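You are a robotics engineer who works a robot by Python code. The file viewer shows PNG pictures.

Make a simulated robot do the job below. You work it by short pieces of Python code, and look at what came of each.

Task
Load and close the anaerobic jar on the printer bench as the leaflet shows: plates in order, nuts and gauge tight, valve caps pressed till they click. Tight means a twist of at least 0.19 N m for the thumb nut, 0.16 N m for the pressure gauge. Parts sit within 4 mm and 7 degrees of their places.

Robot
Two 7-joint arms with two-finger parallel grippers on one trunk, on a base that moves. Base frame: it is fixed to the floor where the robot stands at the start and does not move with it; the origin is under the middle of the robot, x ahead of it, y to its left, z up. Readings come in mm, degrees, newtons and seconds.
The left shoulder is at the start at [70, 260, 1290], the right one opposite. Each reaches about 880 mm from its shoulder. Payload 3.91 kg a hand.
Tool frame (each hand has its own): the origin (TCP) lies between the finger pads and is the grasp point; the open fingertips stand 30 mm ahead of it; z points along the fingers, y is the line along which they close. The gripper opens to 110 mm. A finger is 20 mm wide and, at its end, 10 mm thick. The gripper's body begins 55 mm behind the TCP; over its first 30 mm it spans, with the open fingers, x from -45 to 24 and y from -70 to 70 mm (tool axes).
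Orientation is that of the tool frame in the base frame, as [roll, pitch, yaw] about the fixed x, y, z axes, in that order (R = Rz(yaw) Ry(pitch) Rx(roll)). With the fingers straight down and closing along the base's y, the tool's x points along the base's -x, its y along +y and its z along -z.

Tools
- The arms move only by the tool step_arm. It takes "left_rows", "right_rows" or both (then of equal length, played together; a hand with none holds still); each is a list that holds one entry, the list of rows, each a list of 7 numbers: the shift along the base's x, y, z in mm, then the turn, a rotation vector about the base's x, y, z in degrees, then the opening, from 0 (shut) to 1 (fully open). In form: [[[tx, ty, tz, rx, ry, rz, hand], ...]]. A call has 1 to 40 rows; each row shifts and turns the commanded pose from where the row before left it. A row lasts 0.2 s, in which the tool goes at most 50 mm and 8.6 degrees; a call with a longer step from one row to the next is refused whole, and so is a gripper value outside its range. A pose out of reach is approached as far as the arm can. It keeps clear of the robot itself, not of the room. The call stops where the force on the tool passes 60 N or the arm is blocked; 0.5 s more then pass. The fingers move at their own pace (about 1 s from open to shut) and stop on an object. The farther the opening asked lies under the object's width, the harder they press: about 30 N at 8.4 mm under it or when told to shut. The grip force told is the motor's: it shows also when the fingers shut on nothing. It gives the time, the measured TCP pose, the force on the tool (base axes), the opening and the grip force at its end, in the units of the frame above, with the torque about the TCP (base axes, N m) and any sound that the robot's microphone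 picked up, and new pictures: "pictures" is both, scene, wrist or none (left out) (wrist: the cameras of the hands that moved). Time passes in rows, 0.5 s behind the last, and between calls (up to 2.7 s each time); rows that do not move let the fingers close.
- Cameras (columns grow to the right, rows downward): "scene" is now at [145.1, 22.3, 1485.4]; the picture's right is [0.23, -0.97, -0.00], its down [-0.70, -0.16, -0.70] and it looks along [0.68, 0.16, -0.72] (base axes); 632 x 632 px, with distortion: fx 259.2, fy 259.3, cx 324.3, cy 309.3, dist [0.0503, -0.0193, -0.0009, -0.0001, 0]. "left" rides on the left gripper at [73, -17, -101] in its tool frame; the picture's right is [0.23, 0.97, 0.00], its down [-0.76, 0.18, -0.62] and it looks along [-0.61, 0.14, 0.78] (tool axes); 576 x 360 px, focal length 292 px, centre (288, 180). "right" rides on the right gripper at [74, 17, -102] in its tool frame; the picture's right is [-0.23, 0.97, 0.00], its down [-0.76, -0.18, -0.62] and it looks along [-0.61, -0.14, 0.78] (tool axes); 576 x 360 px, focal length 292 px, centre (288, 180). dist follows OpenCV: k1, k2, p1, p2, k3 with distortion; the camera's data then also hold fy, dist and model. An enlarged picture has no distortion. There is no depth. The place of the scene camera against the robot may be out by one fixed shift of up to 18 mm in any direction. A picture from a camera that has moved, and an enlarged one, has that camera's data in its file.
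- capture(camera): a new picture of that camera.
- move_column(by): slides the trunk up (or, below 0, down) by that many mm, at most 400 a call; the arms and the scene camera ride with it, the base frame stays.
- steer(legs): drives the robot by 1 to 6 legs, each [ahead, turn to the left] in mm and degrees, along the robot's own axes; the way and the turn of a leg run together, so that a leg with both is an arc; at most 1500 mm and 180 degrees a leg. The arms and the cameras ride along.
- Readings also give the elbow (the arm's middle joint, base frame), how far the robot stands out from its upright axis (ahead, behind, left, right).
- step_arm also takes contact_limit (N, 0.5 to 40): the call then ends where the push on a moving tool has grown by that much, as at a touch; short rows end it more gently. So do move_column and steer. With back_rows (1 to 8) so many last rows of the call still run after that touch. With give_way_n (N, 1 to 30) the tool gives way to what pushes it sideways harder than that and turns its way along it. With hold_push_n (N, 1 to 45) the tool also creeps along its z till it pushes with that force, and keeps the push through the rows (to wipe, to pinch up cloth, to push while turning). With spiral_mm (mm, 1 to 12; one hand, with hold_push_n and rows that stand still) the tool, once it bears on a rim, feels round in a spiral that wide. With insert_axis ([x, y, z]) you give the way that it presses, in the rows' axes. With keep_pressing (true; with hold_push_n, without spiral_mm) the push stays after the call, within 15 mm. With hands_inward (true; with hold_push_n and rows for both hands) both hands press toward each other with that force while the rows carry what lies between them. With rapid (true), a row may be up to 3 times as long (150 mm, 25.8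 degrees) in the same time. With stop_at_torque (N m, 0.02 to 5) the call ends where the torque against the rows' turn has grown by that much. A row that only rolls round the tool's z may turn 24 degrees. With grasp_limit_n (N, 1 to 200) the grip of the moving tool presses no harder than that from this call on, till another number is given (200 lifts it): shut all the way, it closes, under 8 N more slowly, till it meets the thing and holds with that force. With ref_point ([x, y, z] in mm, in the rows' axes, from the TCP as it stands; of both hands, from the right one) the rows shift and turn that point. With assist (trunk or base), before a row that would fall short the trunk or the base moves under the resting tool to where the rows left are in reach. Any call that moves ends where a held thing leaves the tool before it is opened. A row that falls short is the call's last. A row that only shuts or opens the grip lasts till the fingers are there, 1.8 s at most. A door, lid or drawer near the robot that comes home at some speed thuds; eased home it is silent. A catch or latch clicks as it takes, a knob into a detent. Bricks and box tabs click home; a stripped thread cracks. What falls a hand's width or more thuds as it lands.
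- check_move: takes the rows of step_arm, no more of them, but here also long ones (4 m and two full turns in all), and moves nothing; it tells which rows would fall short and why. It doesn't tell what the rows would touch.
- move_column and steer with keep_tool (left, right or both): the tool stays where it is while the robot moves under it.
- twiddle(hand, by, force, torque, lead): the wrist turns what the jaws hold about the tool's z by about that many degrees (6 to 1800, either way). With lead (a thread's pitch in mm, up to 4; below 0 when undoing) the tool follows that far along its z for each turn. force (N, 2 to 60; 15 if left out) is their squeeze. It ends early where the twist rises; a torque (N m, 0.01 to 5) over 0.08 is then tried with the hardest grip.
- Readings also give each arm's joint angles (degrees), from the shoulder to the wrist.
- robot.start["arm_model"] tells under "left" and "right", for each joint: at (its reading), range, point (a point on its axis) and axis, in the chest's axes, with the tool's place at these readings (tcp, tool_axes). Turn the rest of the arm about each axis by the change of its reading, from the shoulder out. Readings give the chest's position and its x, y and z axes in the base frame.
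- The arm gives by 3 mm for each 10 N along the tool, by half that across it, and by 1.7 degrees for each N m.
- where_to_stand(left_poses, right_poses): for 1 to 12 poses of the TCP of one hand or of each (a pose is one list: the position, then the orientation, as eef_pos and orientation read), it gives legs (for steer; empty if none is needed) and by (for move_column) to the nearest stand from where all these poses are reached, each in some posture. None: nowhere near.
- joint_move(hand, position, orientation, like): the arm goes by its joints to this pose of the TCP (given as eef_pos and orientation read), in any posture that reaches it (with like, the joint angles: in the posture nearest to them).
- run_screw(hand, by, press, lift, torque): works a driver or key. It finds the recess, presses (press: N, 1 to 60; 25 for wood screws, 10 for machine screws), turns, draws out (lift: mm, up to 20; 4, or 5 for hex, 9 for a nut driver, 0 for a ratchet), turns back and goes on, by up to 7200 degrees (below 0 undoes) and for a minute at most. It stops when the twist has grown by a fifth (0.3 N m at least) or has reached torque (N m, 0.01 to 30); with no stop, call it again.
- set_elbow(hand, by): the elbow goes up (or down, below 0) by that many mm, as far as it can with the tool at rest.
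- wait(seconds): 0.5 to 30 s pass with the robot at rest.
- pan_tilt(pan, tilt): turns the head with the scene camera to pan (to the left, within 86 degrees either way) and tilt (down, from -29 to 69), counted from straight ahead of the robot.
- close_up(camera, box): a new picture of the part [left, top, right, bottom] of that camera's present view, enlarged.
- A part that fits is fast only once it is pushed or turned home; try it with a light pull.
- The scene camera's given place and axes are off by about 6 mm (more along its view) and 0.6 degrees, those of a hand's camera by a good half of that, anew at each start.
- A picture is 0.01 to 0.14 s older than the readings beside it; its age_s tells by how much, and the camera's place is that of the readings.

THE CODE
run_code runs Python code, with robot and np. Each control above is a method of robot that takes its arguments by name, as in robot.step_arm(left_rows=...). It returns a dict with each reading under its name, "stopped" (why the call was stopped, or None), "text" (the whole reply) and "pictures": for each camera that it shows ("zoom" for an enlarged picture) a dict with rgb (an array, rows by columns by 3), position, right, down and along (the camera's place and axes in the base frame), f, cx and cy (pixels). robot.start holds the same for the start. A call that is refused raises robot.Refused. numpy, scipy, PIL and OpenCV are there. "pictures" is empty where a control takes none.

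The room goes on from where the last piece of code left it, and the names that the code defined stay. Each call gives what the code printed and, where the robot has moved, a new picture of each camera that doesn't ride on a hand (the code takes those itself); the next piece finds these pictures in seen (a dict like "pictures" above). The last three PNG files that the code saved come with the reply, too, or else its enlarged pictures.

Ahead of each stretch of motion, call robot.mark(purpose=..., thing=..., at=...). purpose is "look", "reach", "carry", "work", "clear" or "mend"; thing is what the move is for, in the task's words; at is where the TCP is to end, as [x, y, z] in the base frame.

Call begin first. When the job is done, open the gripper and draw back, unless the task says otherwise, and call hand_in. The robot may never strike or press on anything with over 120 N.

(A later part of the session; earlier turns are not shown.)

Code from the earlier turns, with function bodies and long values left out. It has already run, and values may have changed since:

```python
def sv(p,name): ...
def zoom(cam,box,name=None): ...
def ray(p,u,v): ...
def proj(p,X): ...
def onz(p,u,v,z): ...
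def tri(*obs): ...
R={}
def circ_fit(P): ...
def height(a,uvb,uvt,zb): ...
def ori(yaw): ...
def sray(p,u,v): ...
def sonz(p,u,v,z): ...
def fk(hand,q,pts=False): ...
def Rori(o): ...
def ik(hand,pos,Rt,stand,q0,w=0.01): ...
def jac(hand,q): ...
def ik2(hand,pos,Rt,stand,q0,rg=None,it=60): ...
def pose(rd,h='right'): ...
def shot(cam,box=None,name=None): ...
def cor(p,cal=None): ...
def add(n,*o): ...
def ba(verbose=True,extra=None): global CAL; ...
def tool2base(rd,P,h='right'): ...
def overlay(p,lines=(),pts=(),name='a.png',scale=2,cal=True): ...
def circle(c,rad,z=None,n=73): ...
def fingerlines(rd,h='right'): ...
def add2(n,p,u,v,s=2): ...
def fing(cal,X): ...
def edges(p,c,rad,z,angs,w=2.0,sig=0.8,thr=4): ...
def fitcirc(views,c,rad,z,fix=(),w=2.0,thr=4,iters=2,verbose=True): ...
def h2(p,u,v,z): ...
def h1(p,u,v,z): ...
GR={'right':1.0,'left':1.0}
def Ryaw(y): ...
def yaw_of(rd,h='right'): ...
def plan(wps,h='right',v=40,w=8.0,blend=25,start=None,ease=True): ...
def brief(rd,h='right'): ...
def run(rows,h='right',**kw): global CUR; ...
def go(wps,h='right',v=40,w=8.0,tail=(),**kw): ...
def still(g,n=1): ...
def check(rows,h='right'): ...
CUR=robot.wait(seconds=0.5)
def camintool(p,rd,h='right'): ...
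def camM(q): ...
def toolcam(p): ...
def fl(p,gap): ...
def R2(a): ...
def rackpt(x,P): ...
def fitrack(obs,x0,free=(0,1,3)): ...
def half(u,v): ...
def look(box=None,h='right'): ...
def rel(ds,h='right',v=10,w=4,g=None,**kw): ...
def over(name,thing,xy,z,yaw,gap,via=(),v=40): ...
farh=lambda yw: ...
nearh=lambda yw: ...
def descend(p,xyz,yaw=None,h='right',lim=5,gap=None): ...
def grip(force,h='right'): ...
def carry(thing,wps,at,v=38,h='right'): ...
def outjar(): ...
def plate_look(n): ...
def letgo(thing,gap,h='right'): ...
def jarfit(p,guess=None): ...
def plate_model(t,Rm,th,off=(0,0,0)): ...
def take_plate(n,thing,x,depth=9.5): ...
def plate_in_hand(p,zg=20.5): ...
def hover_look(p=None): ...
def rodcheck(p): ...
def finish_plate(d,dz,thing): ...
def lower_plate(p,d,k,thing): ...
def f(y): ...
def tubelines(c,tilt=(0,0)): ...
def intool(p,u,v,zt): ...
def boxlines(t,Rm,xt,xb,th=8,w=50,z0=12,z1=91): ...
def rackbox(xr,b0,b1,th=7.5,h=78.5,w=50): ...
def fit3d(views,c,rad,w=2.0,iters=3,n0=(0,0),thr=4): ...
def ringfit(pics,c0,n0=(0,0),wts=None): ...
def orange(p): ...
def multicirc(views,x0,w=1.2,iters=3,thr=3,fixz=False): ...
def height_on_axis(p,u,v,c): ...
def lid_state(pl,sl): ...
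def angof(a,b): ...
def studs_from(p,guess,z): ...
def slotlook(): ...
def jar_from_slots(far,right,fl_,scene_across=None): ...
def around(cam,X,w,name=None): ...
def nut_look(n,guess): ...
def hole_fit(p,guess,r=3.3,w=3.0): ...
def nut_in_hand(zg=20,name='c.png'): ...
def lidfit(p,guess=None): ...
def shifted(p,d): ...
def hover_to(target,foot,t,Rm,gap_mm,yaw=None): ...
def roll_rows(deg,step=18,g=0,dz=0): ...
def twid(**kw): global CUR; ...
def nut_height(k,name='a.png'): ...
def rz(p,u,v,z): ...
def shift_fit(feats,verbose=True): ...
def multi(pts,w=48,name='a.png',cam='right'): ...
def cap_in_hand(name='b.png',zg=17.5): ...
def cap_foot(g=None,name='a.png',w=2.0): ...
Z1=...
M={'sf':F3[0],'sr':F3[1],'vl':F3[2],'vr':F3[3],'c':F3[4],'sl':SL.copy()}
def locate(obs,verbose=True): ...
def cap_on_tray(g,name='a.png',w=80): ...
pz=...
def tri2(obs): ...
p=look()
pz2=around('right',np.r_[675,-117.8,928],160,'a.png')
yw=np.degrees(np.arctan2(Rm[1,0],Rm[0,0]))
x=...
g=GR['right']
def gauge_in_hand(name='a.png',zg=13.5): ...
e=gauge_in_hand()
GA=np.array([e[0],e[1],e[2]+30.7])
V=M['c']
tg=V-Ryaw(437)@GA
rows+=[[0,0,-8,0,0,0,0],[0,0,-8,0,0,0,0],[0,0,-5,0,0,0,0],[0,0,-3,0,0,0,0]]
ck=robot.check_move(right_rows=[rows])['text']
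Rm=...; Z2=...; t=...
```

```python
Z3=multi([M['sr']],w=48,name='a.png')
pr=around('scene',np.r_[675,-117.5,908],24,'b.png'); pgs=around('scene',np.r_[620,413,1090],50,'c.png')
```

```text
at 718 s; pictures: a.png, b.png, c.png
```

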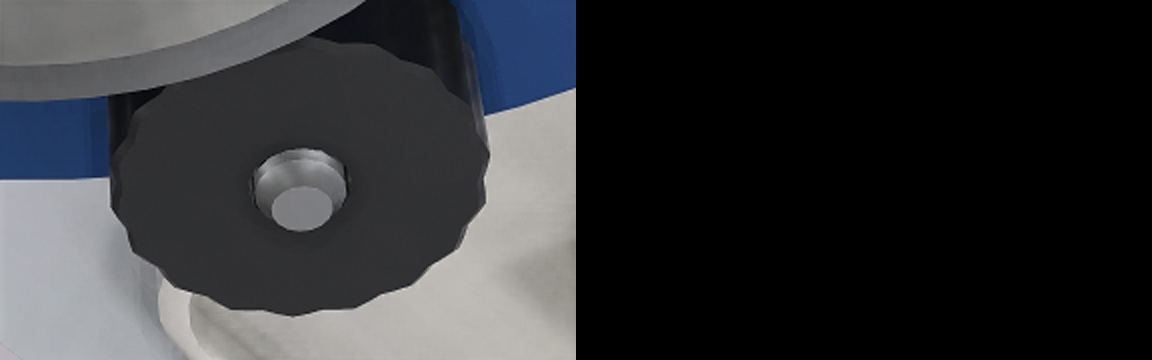

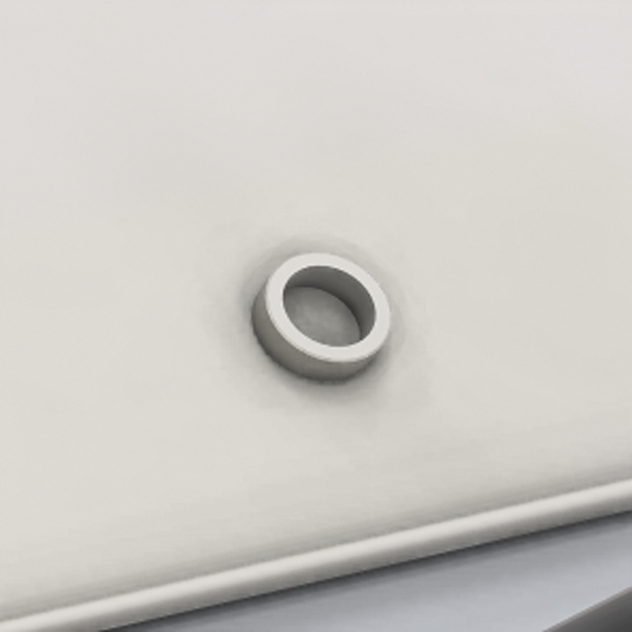

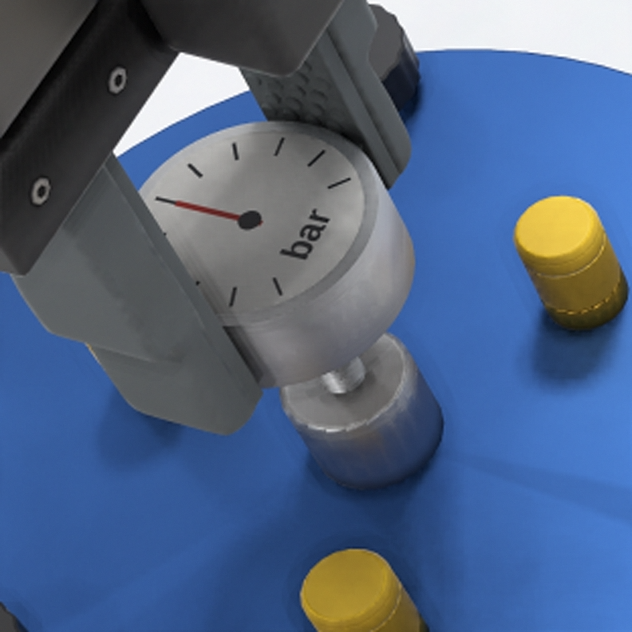

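```python
dA=locate([('sl',Z1[4],290,196),('sr',Z1[5],305,202),('vl',Z1[1],292,35)])
cA=rz(Z1[3],318,214,1085.8+dA[2])-dA; print('c from the near-valve view',cA,M['c'])
d2=locate([('sf',Z2[0],314,72),('sl',Z2[1],868-576,197),('sr',Z3[0],302,209)])
C2=(cA+M['c'])/2+d2; foot=t+Rm@GA; print(C2,foot,C2-foot)
pb=around('right',C2-[0,0,20],72)
overlay(pb,[circle(C2,11.3,C2[2]-11.1),circle(C2,11.3,1055+d2[2])],name='a.png',scale=2)
overlay(Z1[3],[circle(cA+dA,11.3,cA[2]+dA[2]-11.1),circle(cA+dA,4,cA[2]+dA[2]-11.1),circle(cA+dA,3,cA[2]+dA[2])],name='b.png',scale=2)
```

```text
shift [-0.16 -0.23  1.41] res [0.35 0.11 0.35]
c from the near-valve view [ 620.83  413.13 1085.8 ] [ 620.36  413.83 1085.8 ]
shift [ 0.33 -0.33  1.4 ] res [0.15 0.19 0.04]
[ 620.92  413.15 1087.2 ] [ 619.8   411.76 1093.53] [ 1.12  1.39 -6.34]
at 718 s; pictures: a.png, b.png
```

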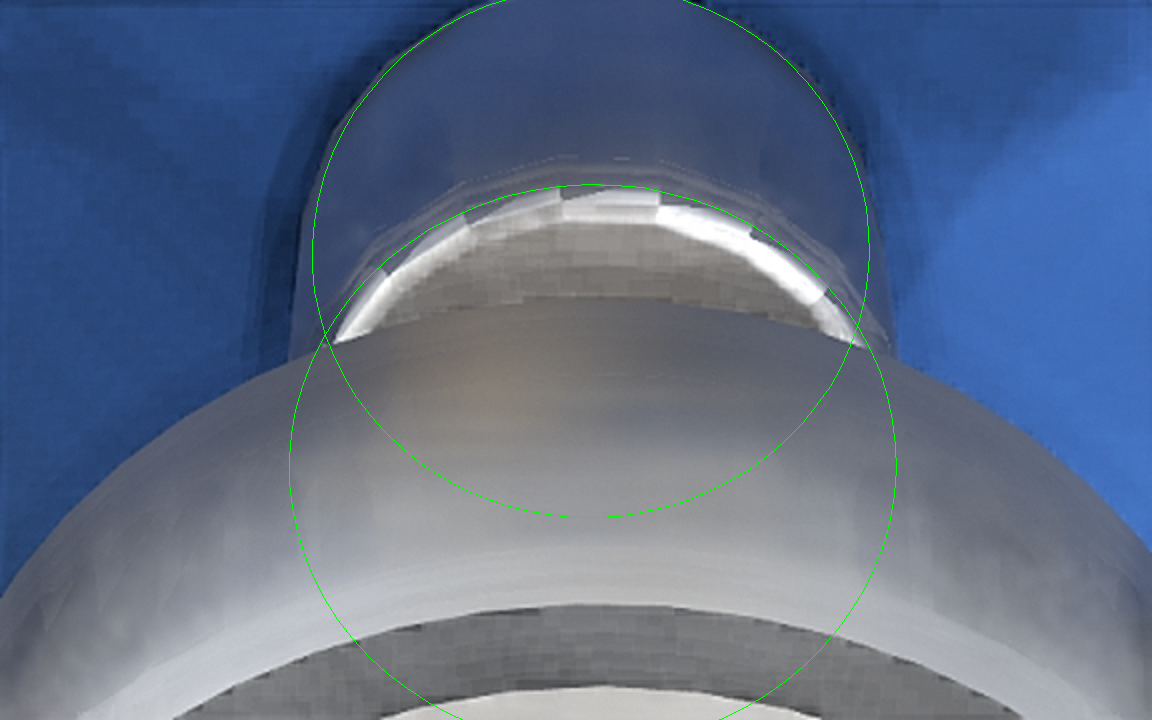

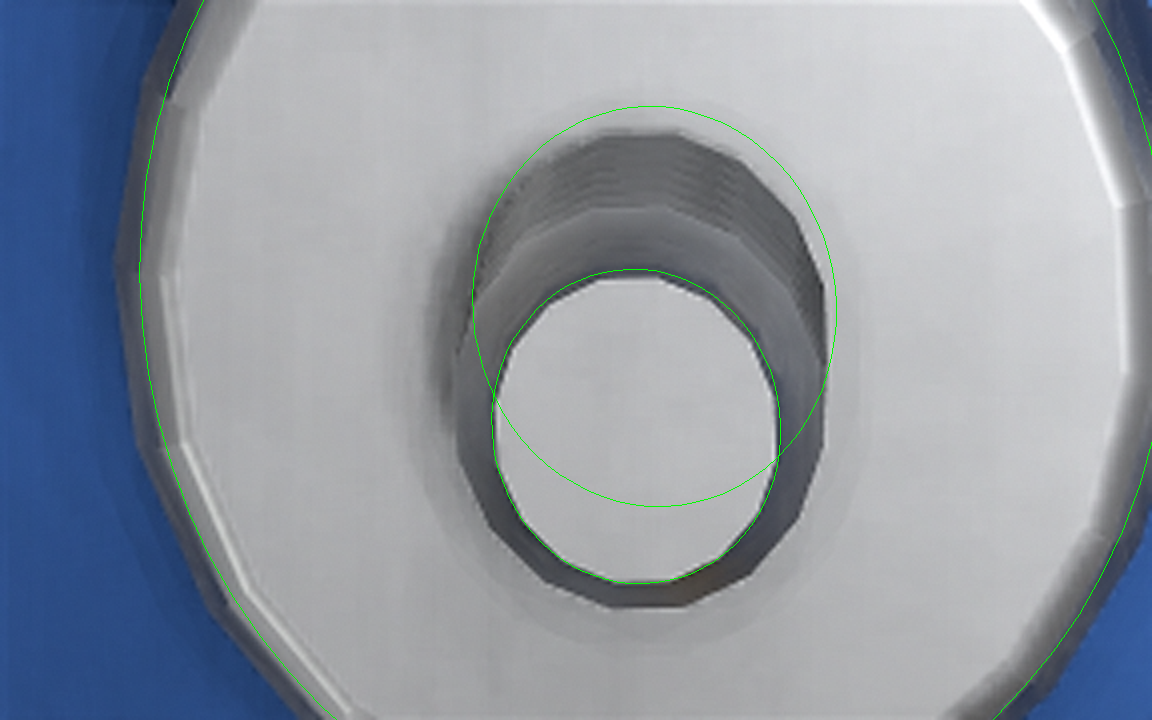

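```python
robot.mark(purpose='carry',thing='pressure gauge',at=[620,416,1126])
rows=[[1.1,1.3,-1,0,0,0,0],[0,0,-1.5,0,0,0,0],[0,0,-1.5,0,0,0,0]]+[[0,0,-1.8,0,0,0,0]]*7
run(rows,contact_limit=3)
pf3=look(); e3=gauge_in_hand('c.png'); p3=around('scene',np.r_[620,413,1090],50,'b.png')
Z4=multi([M['sf'],M['sl'],M['sr']],w=48,name='a.png')
```

```text
t=720.7 right: pos [620.7, 417.2, 1127.6] ori [-179.5, -0.3, 76.8] F [0.2, 0.2, 0.1] T [0.0, 0.01, -0.01] gap 43.1 gf 19.8 q [103.1, -7.7, -113.1, 81.7, -66.7, 16.5, -47.5] stopped: stopped in row 9 (right hand): the force on the tool changed by as much as was asked; the commanded pose now lies on the row's line, as far along as the tool got
   > right joints allow a turn about the tool's z of: [220.0, -140.0]
   > stops so far: 1, the hardest at 65 N
   > stopped in row 9 (right hand): the force on the tool changed by as much as was asked; the commanded pose now lies on the row's line, as far along as the tool got
toolcam [ 621.69  415.88 1128.69] [-179.8    -0.18   76.69] gap 43.1
circle [ 621.43  414.79   18.95 1115.19] n [115] med 0.04
circle [ 621.45  414.76   21.24 1114.91] n [129] med 0.05
gauge top in tool [-1.19  0.08 13.77] dial [-1.17  0.05 13.5 ]
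at 721 s; pictures: scene, c.png, b.png, a.png
```

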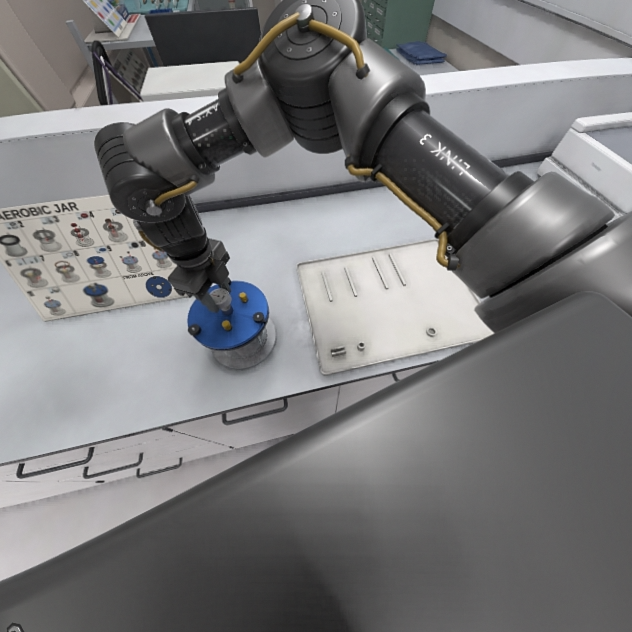

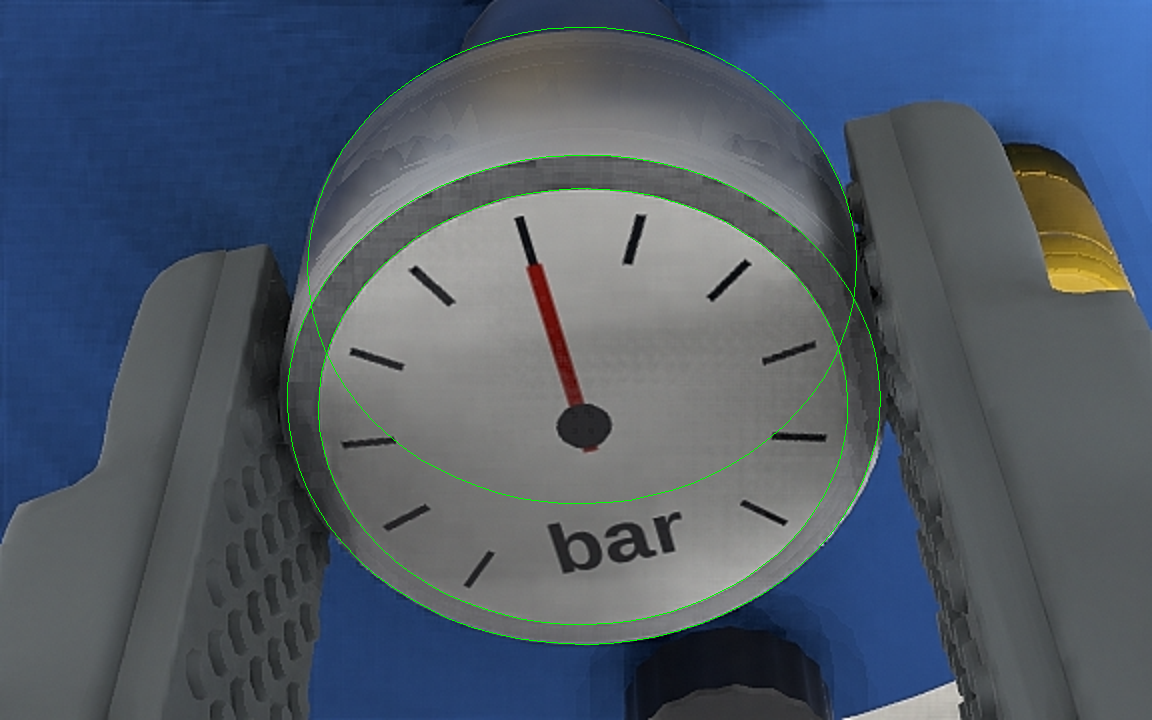

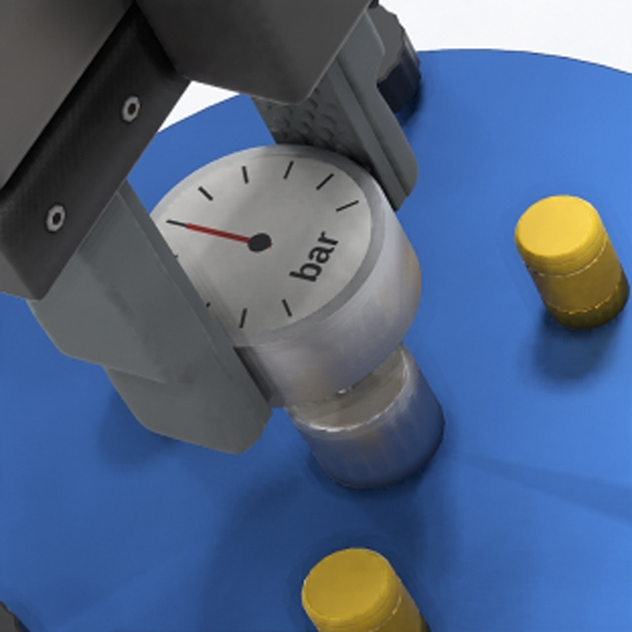

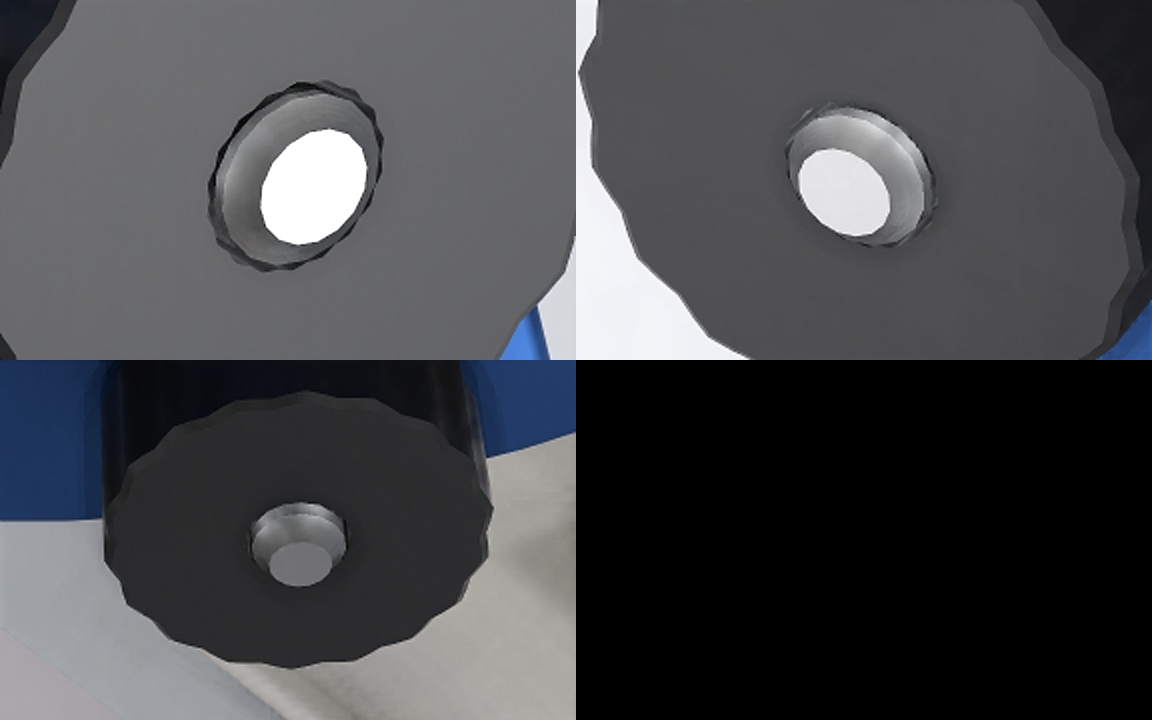

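```python
t,Rm=toolcam(pf3)
d3=locate([('sf',Z4[0],314,186),('sl',Z4[1],844-576,192),('sr',Z4[2],301,564-360)])
M['c']=(cA+M['c'])/2
C3=M['c']+d3; foot=t+Rm@GA; print(C3,foot,C3-foot)
```

```text
shift [0.13 0.42 1.63] res [0.13 0.12 0.08]
[ 620.72  413.9  1087.43] [ 621.35  414.93 1084.27] [-0.63 -1.03  3.16]
at 721 s; pictures: none, as the robot has not moved
```

```python
robot.mark(purpose='work',thing='pressure gauge',at=[620.5,414.5,1121])
ax=pose(CUR)[1][:,2]; ref=[float(a) for a in Rm@np.r_[GA[:2],0]]
rows=[[-0.2,-0.35,0]+list(ax*8.3)+[0]]*2+[[0,0,0]+list(ax*8.3)+[0]]*18
rows=[[float(a) for a in r] for r in rows]
run(rows,hold_push_n=4,ref_point=ref)
pf3=look(); sv(pf3,'a.png'); e3=gauge_in_hand('c.png'); p3=around('scene',np.r_[620,413,1080],110,'b.png')
```

```text
t=725.2 right: pos [619.2, 412.9, 1122.5] ori [179.5, 0.4, -89.3] F [-0.7, -3.6, 2.2] T [-0.01, -0.05, 0.02] gap 42.8 gf 17.5 q [91.5, -5.0, -94.7, 77.5, -85.0, 2.8, 111.1] stopped: None
   > right joints allow a turn about the tool's z of: [60.0, -310.0]
   > stops so far: 1, the hardest at 65 N
toolcam [ 621.55  412.06 1122.61] [179.46   0.46 -89.47] gap 42.8
circle [ 621.22  413.49   18.91 1109.11] n [118] med 0.04
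circle [ 621.2   413.56   21.24 1108.78] n [128] med 0.05
gauge top in tool [-1.4   0.21 13.85] dial [-1.33  0.19 13.51]
at 725 s; pictures: scene, a.png, c.png, b.png
```

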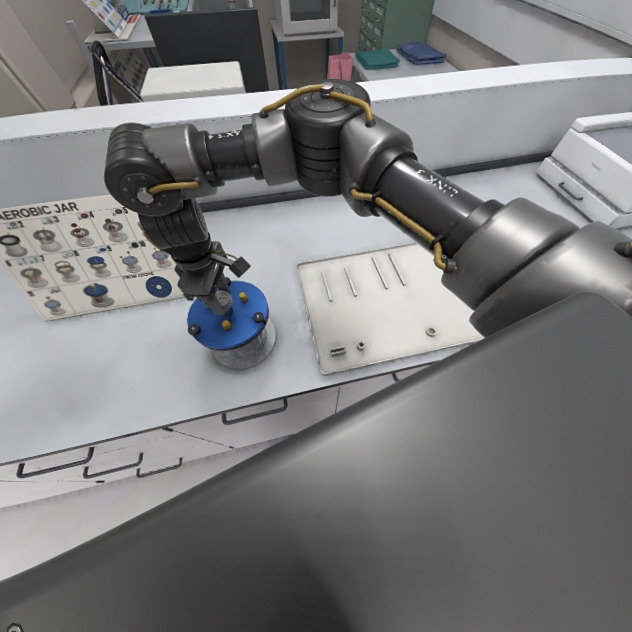

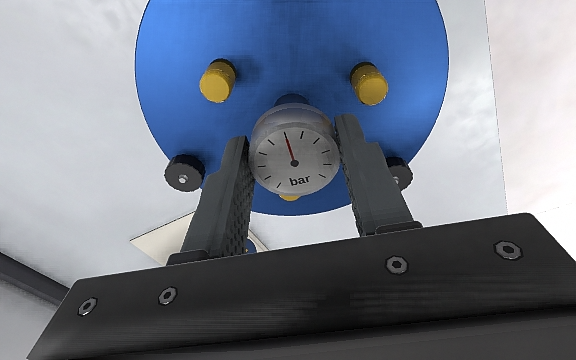

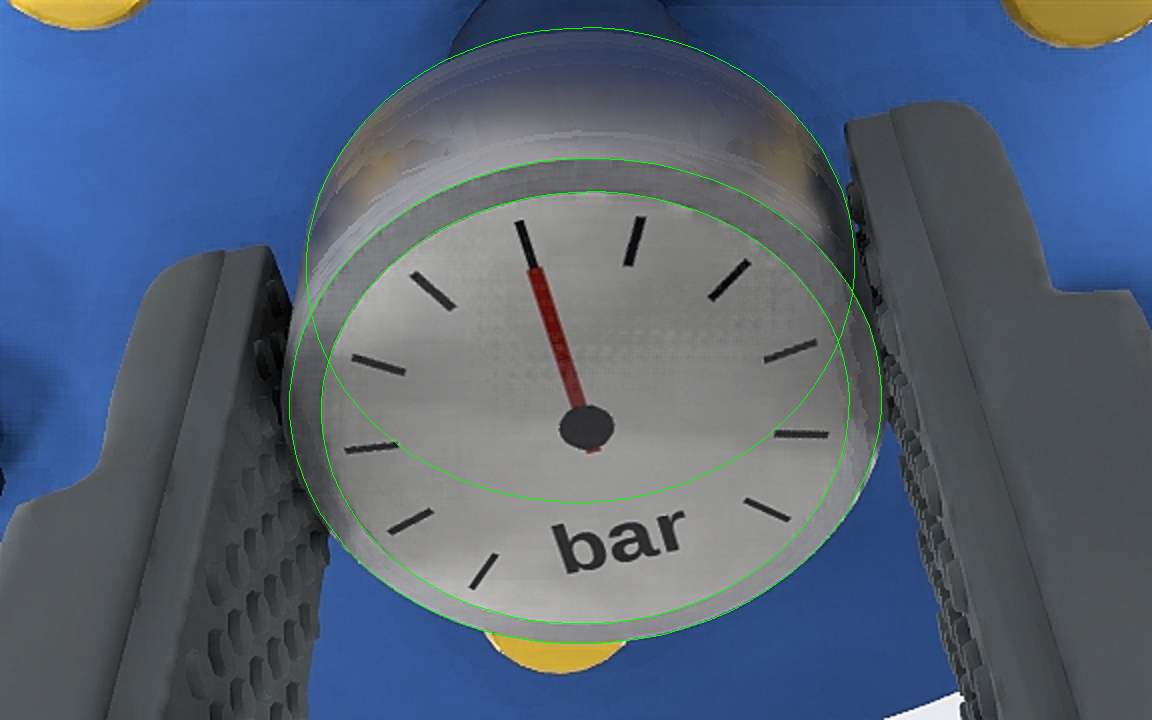

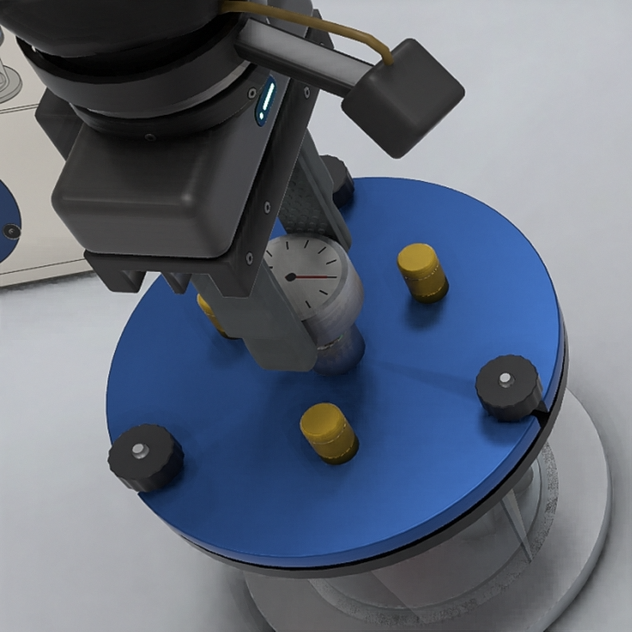

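```python
g=53/110
ax=pose(CUR)[1][:,2]
rows=[[0,0,0,0,0,0,g],[-0.25,0.85,0]+list(-ax*8)+[g]]+[[0,0,0]+list(-ax*20)+[g]]*7
run([[float(a) for a in r] for r in rows])
pf3=look(); sv(pf3,'a.png'); e3=gauge_in_hand('c.png'); p3=around('scene',np.r_[620,413,1080],110,'b.png')
```

```text
t=728.2 right: pos [619.7, 414.1, 1118.5] ori [-179.5, 0.3, 59.2] F [0.6, -0.1, 0.4] T [0.01, 0.0, 0.03] gap 53.2 gf 0.1 q [107.9, -10.0, -123.1, 84.3, -54.9, 21.4, -24.2] stopped: None
   > right joints allow a turn about the tool's z of: [210.0, -160.0]
   > stops so far: 1, the hardest at 65 N
toolcam [ 621.83  412.98 1119.58] [-179.67    0.4    59.04] gap 53.2
circle [ 621.15  411.49   19.21 1106.09] n [120] med 0.04
circle [ 621.96  412.3    21.24 1107.44] n [130] med 0.05
gauge top in tool [-0.42  0.53 12.15] dial [-1.53  0.26 13.51]
at 728 s; pictures: scene, a.png, c.png, b.png
```

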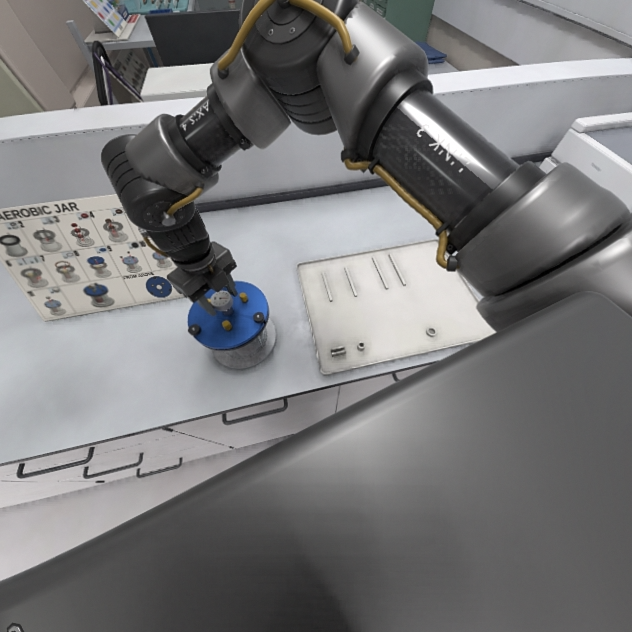

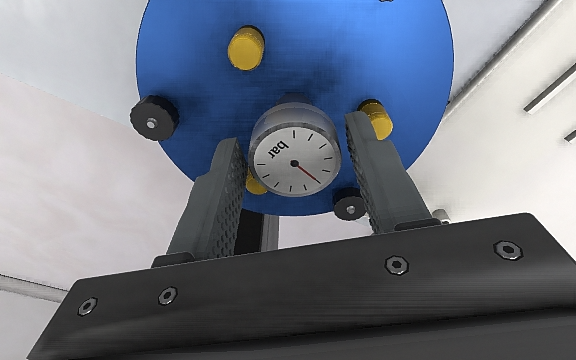

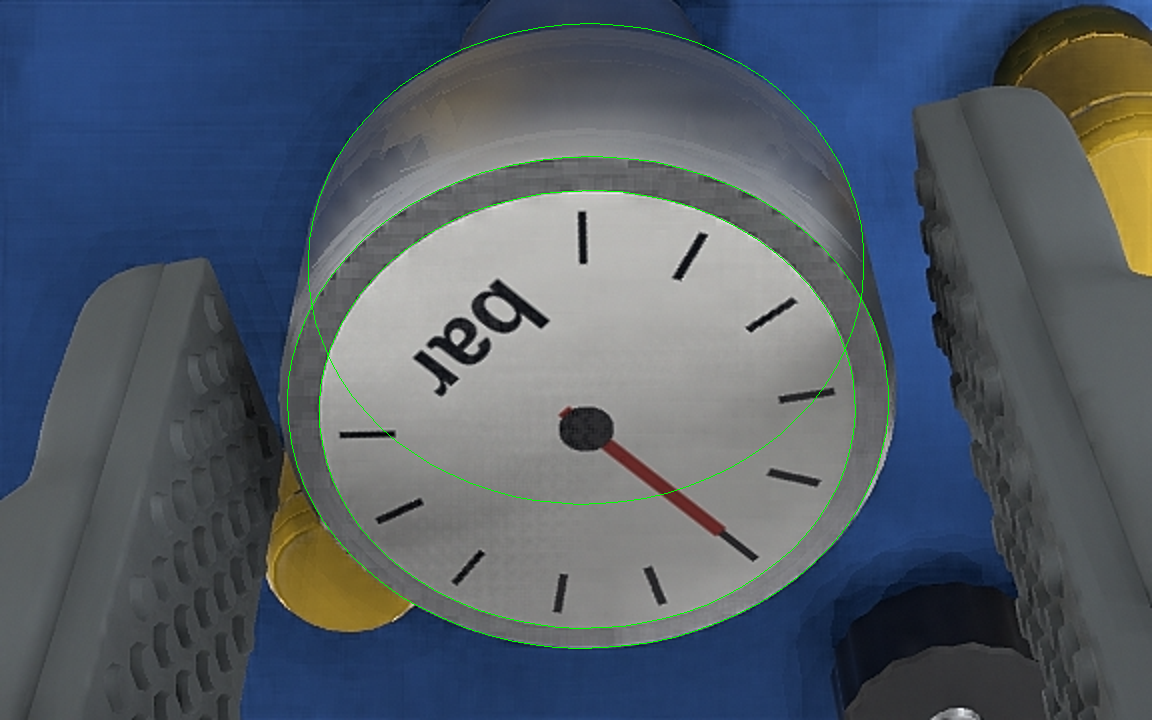

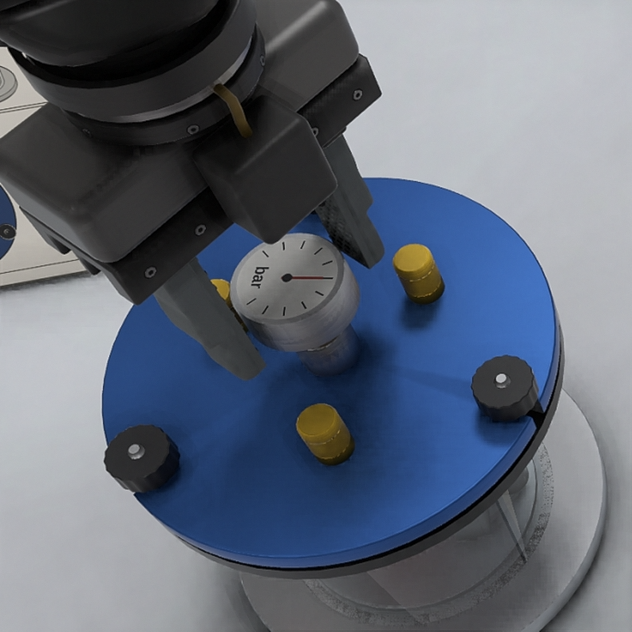

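```python
twid(by=1080,force=15,torque=0.22,lead=0.8)
pf3=look(); sv(pf3,'a.png'); e3=gauge_in_hand('c.png',zg=12.5); p3=around('scene',np.r_[620,413,1080],110,'b.png')
```

```text
t=795.1 right: pos [619.9, 413.5, 1116.9] ori [179.9, 1.0, -0.3] F [-0.2, 0.2, -0.8] T [-0.02, 0.03, 0.01] gap 64.8 gf 0.1 q [98.3, -6.5, -107.5, 79.9, -72.9, 12.2, 26.4] stopped: the twist at the wrist rose to the torque asked for
   > stops so far: 1, the hardest at 65 N
   > fingers rolled: 935.0
   > strokes: 8
   > stopped: the twist at the wrist rose to the torque asked for
toolcam [ 619.91  414.35 1117.45] [179.83   1.09  -0.42] gap 64.8
circle [ 620.14  413.91   18.99 1104.95] n [120] med 0.04
circle [ 620.14  413.92   21.24 1104.66] n [130] med 0.04
gauge top in tool [ 0.48  0.39 12.79] dial [ 0.47  0.4  12.49]
at 795 s; pictures: scene, a.png, c.png, b.png
```

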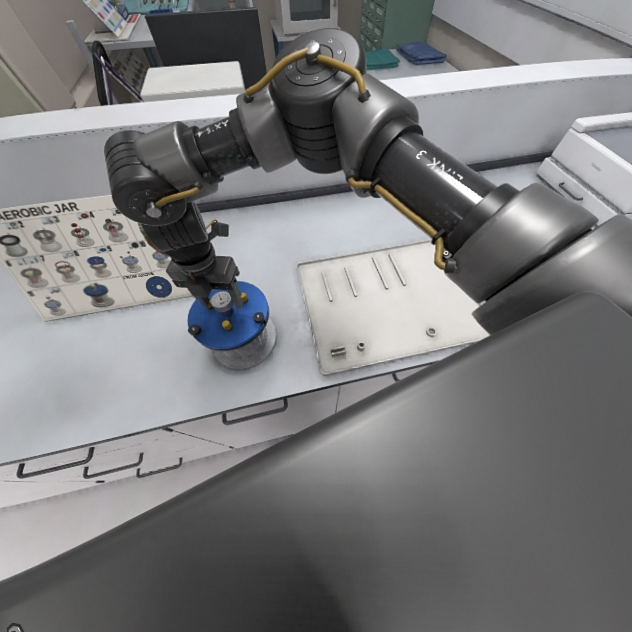

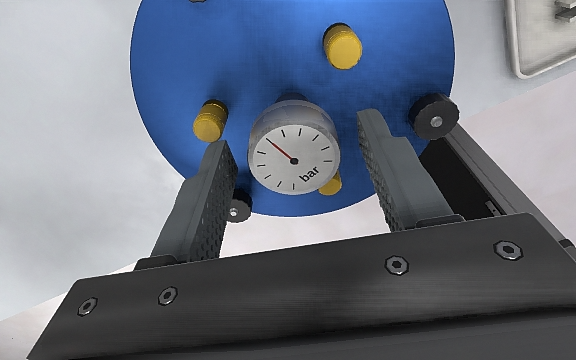

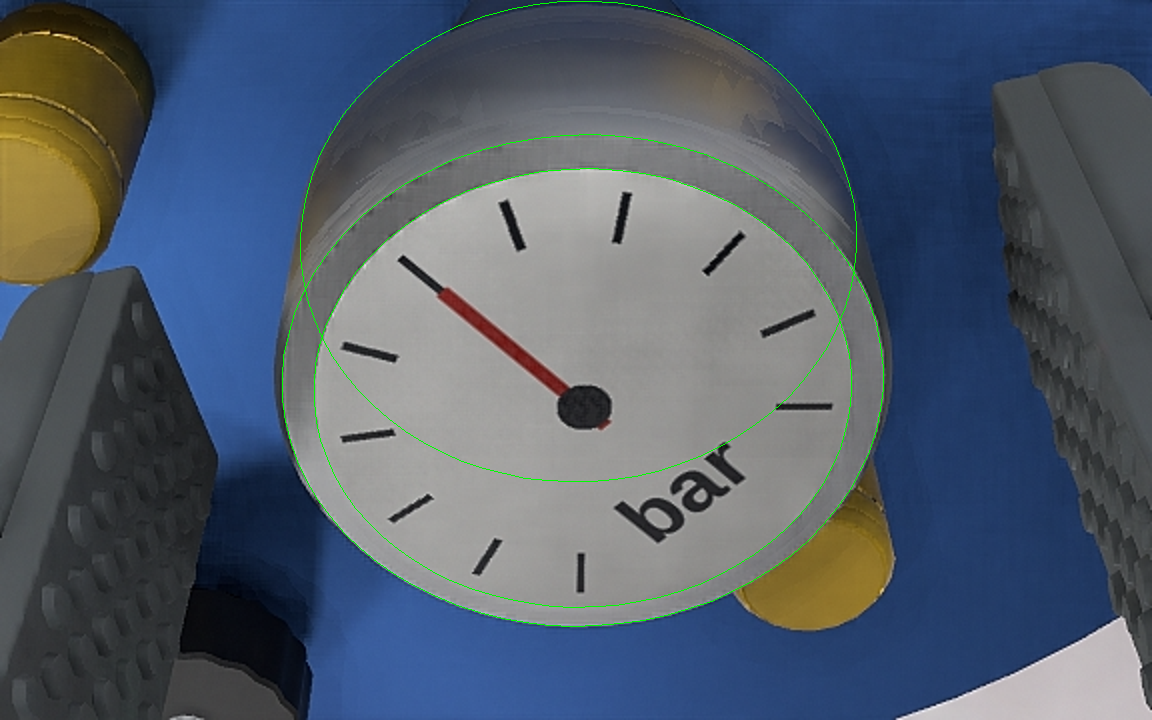

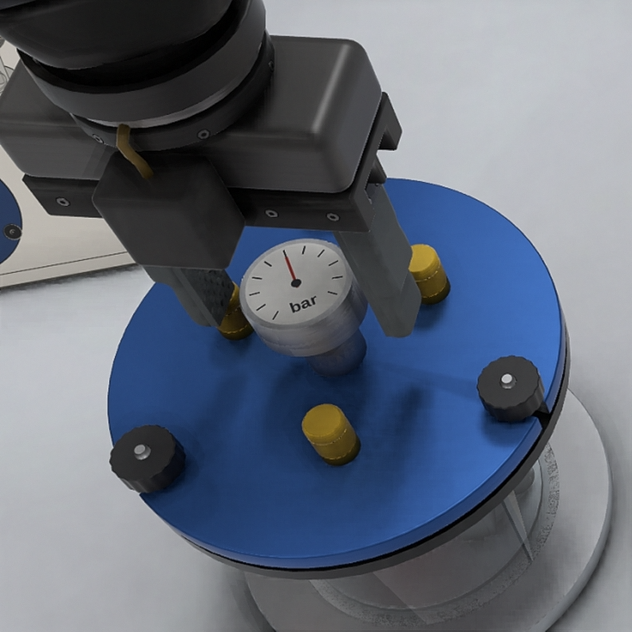

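```python
robot.mark(purpose='clear',thing='pressure gauge',at=[600,290,1260])
t,Rm=toolcam(shot('right'))
rows=plan([([620,414,1160],None,70),([600,290,1260],360,110)],v=35,start=(t,Rm))
ck=robot.check_move(right_rows=[rows])['text']; print(ck)
if 'every row is in reach' in ck: run(rows)
pf=look(); sv(pf,'a.png'); pj=around('scene',np.r_[620,410,1020],130,'b.png'); pz=around('right',np.r_[620,413,1050],256,'c.png')
```

```text
every row is in reach
t=797.2 right: pos [598.6, 288.8, 1258.7] ori [179.9, 0.1, -0.1] F [-0.3, 0.7, -0.1] T [0.0, -0.02, 0.0] gap 107.8 gf 0.0 q [120.4, 10.8, -104.0, 115.9, -69.4, 23.4, 45.0] stopped: None
   > right joints allow a turn about the tool's z of: [120.0, -220.0]
   > stops so far: 1, the hardest at 65 N
toolcam [ 599.93  288.12 1260.26] [179.94   0.09  -0.26] gap 107.8
at 797 s; pictures: scene, a.png, b.png, c.png
```

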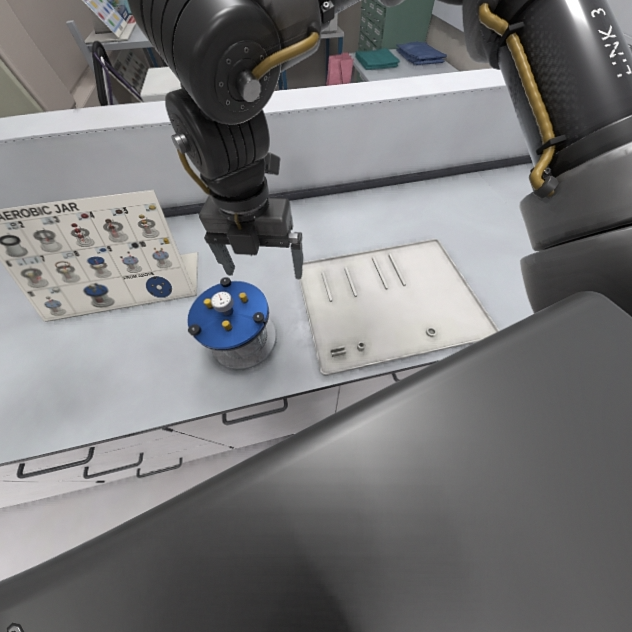

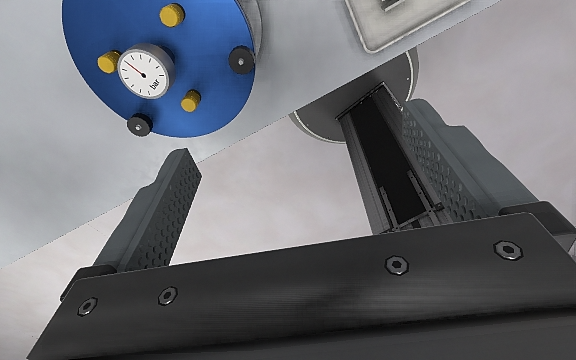

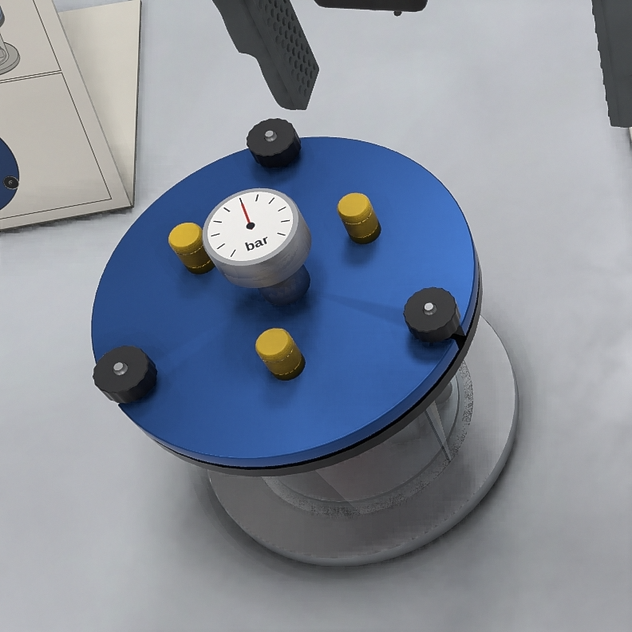

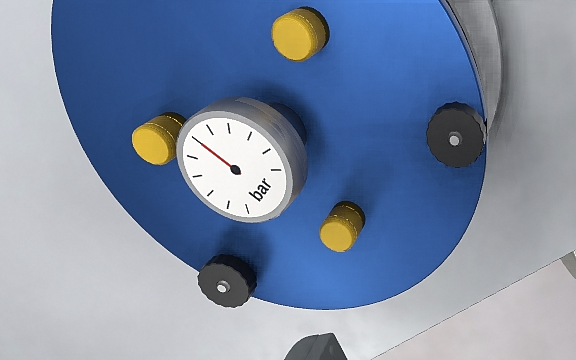

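```python
pl=shot('scene',[0,170,200,370],'a.png')
for k,Z,bore,tip in (('far',Z4[0],(296,176),(314,186)),('left',Z4[1],(862-576,177),(844-576,192)),('right',Z4[2],(298,540-360),(301,564-360))):
    T=rz(Z,*tip,1072.1+d3[2]); print(k,'stud tip over nut top',round(T[2]-height_on_axis(Z,*bore,T)[2],1))
pj=around('scene',np.r_[620,410,1000],90,'b.png')
```

```text
far stud tip over nut top 2.1
left stud tip over nut top 2.0
right stud tip over nut top 2.1
at 797 s; pictures: a.png, b.png
```

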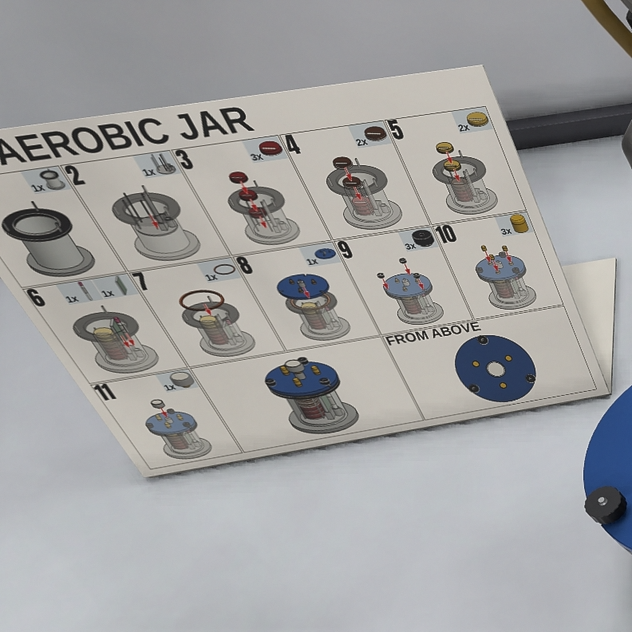

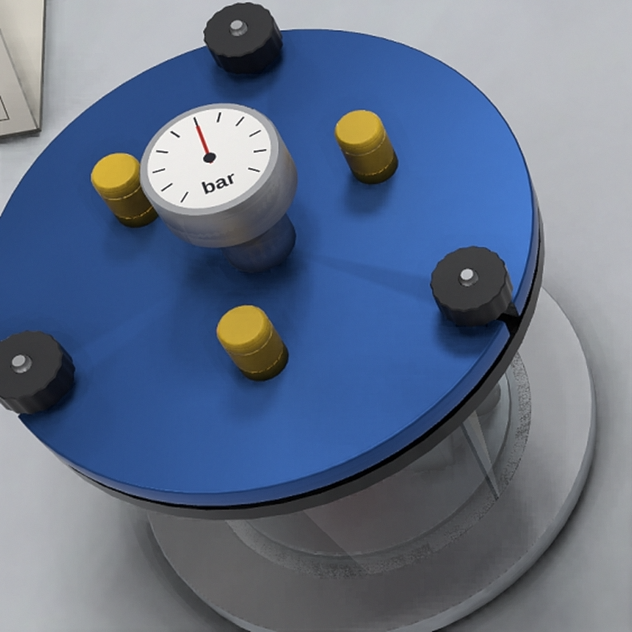

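Request:
hand_in()

```text
Handed in.
```

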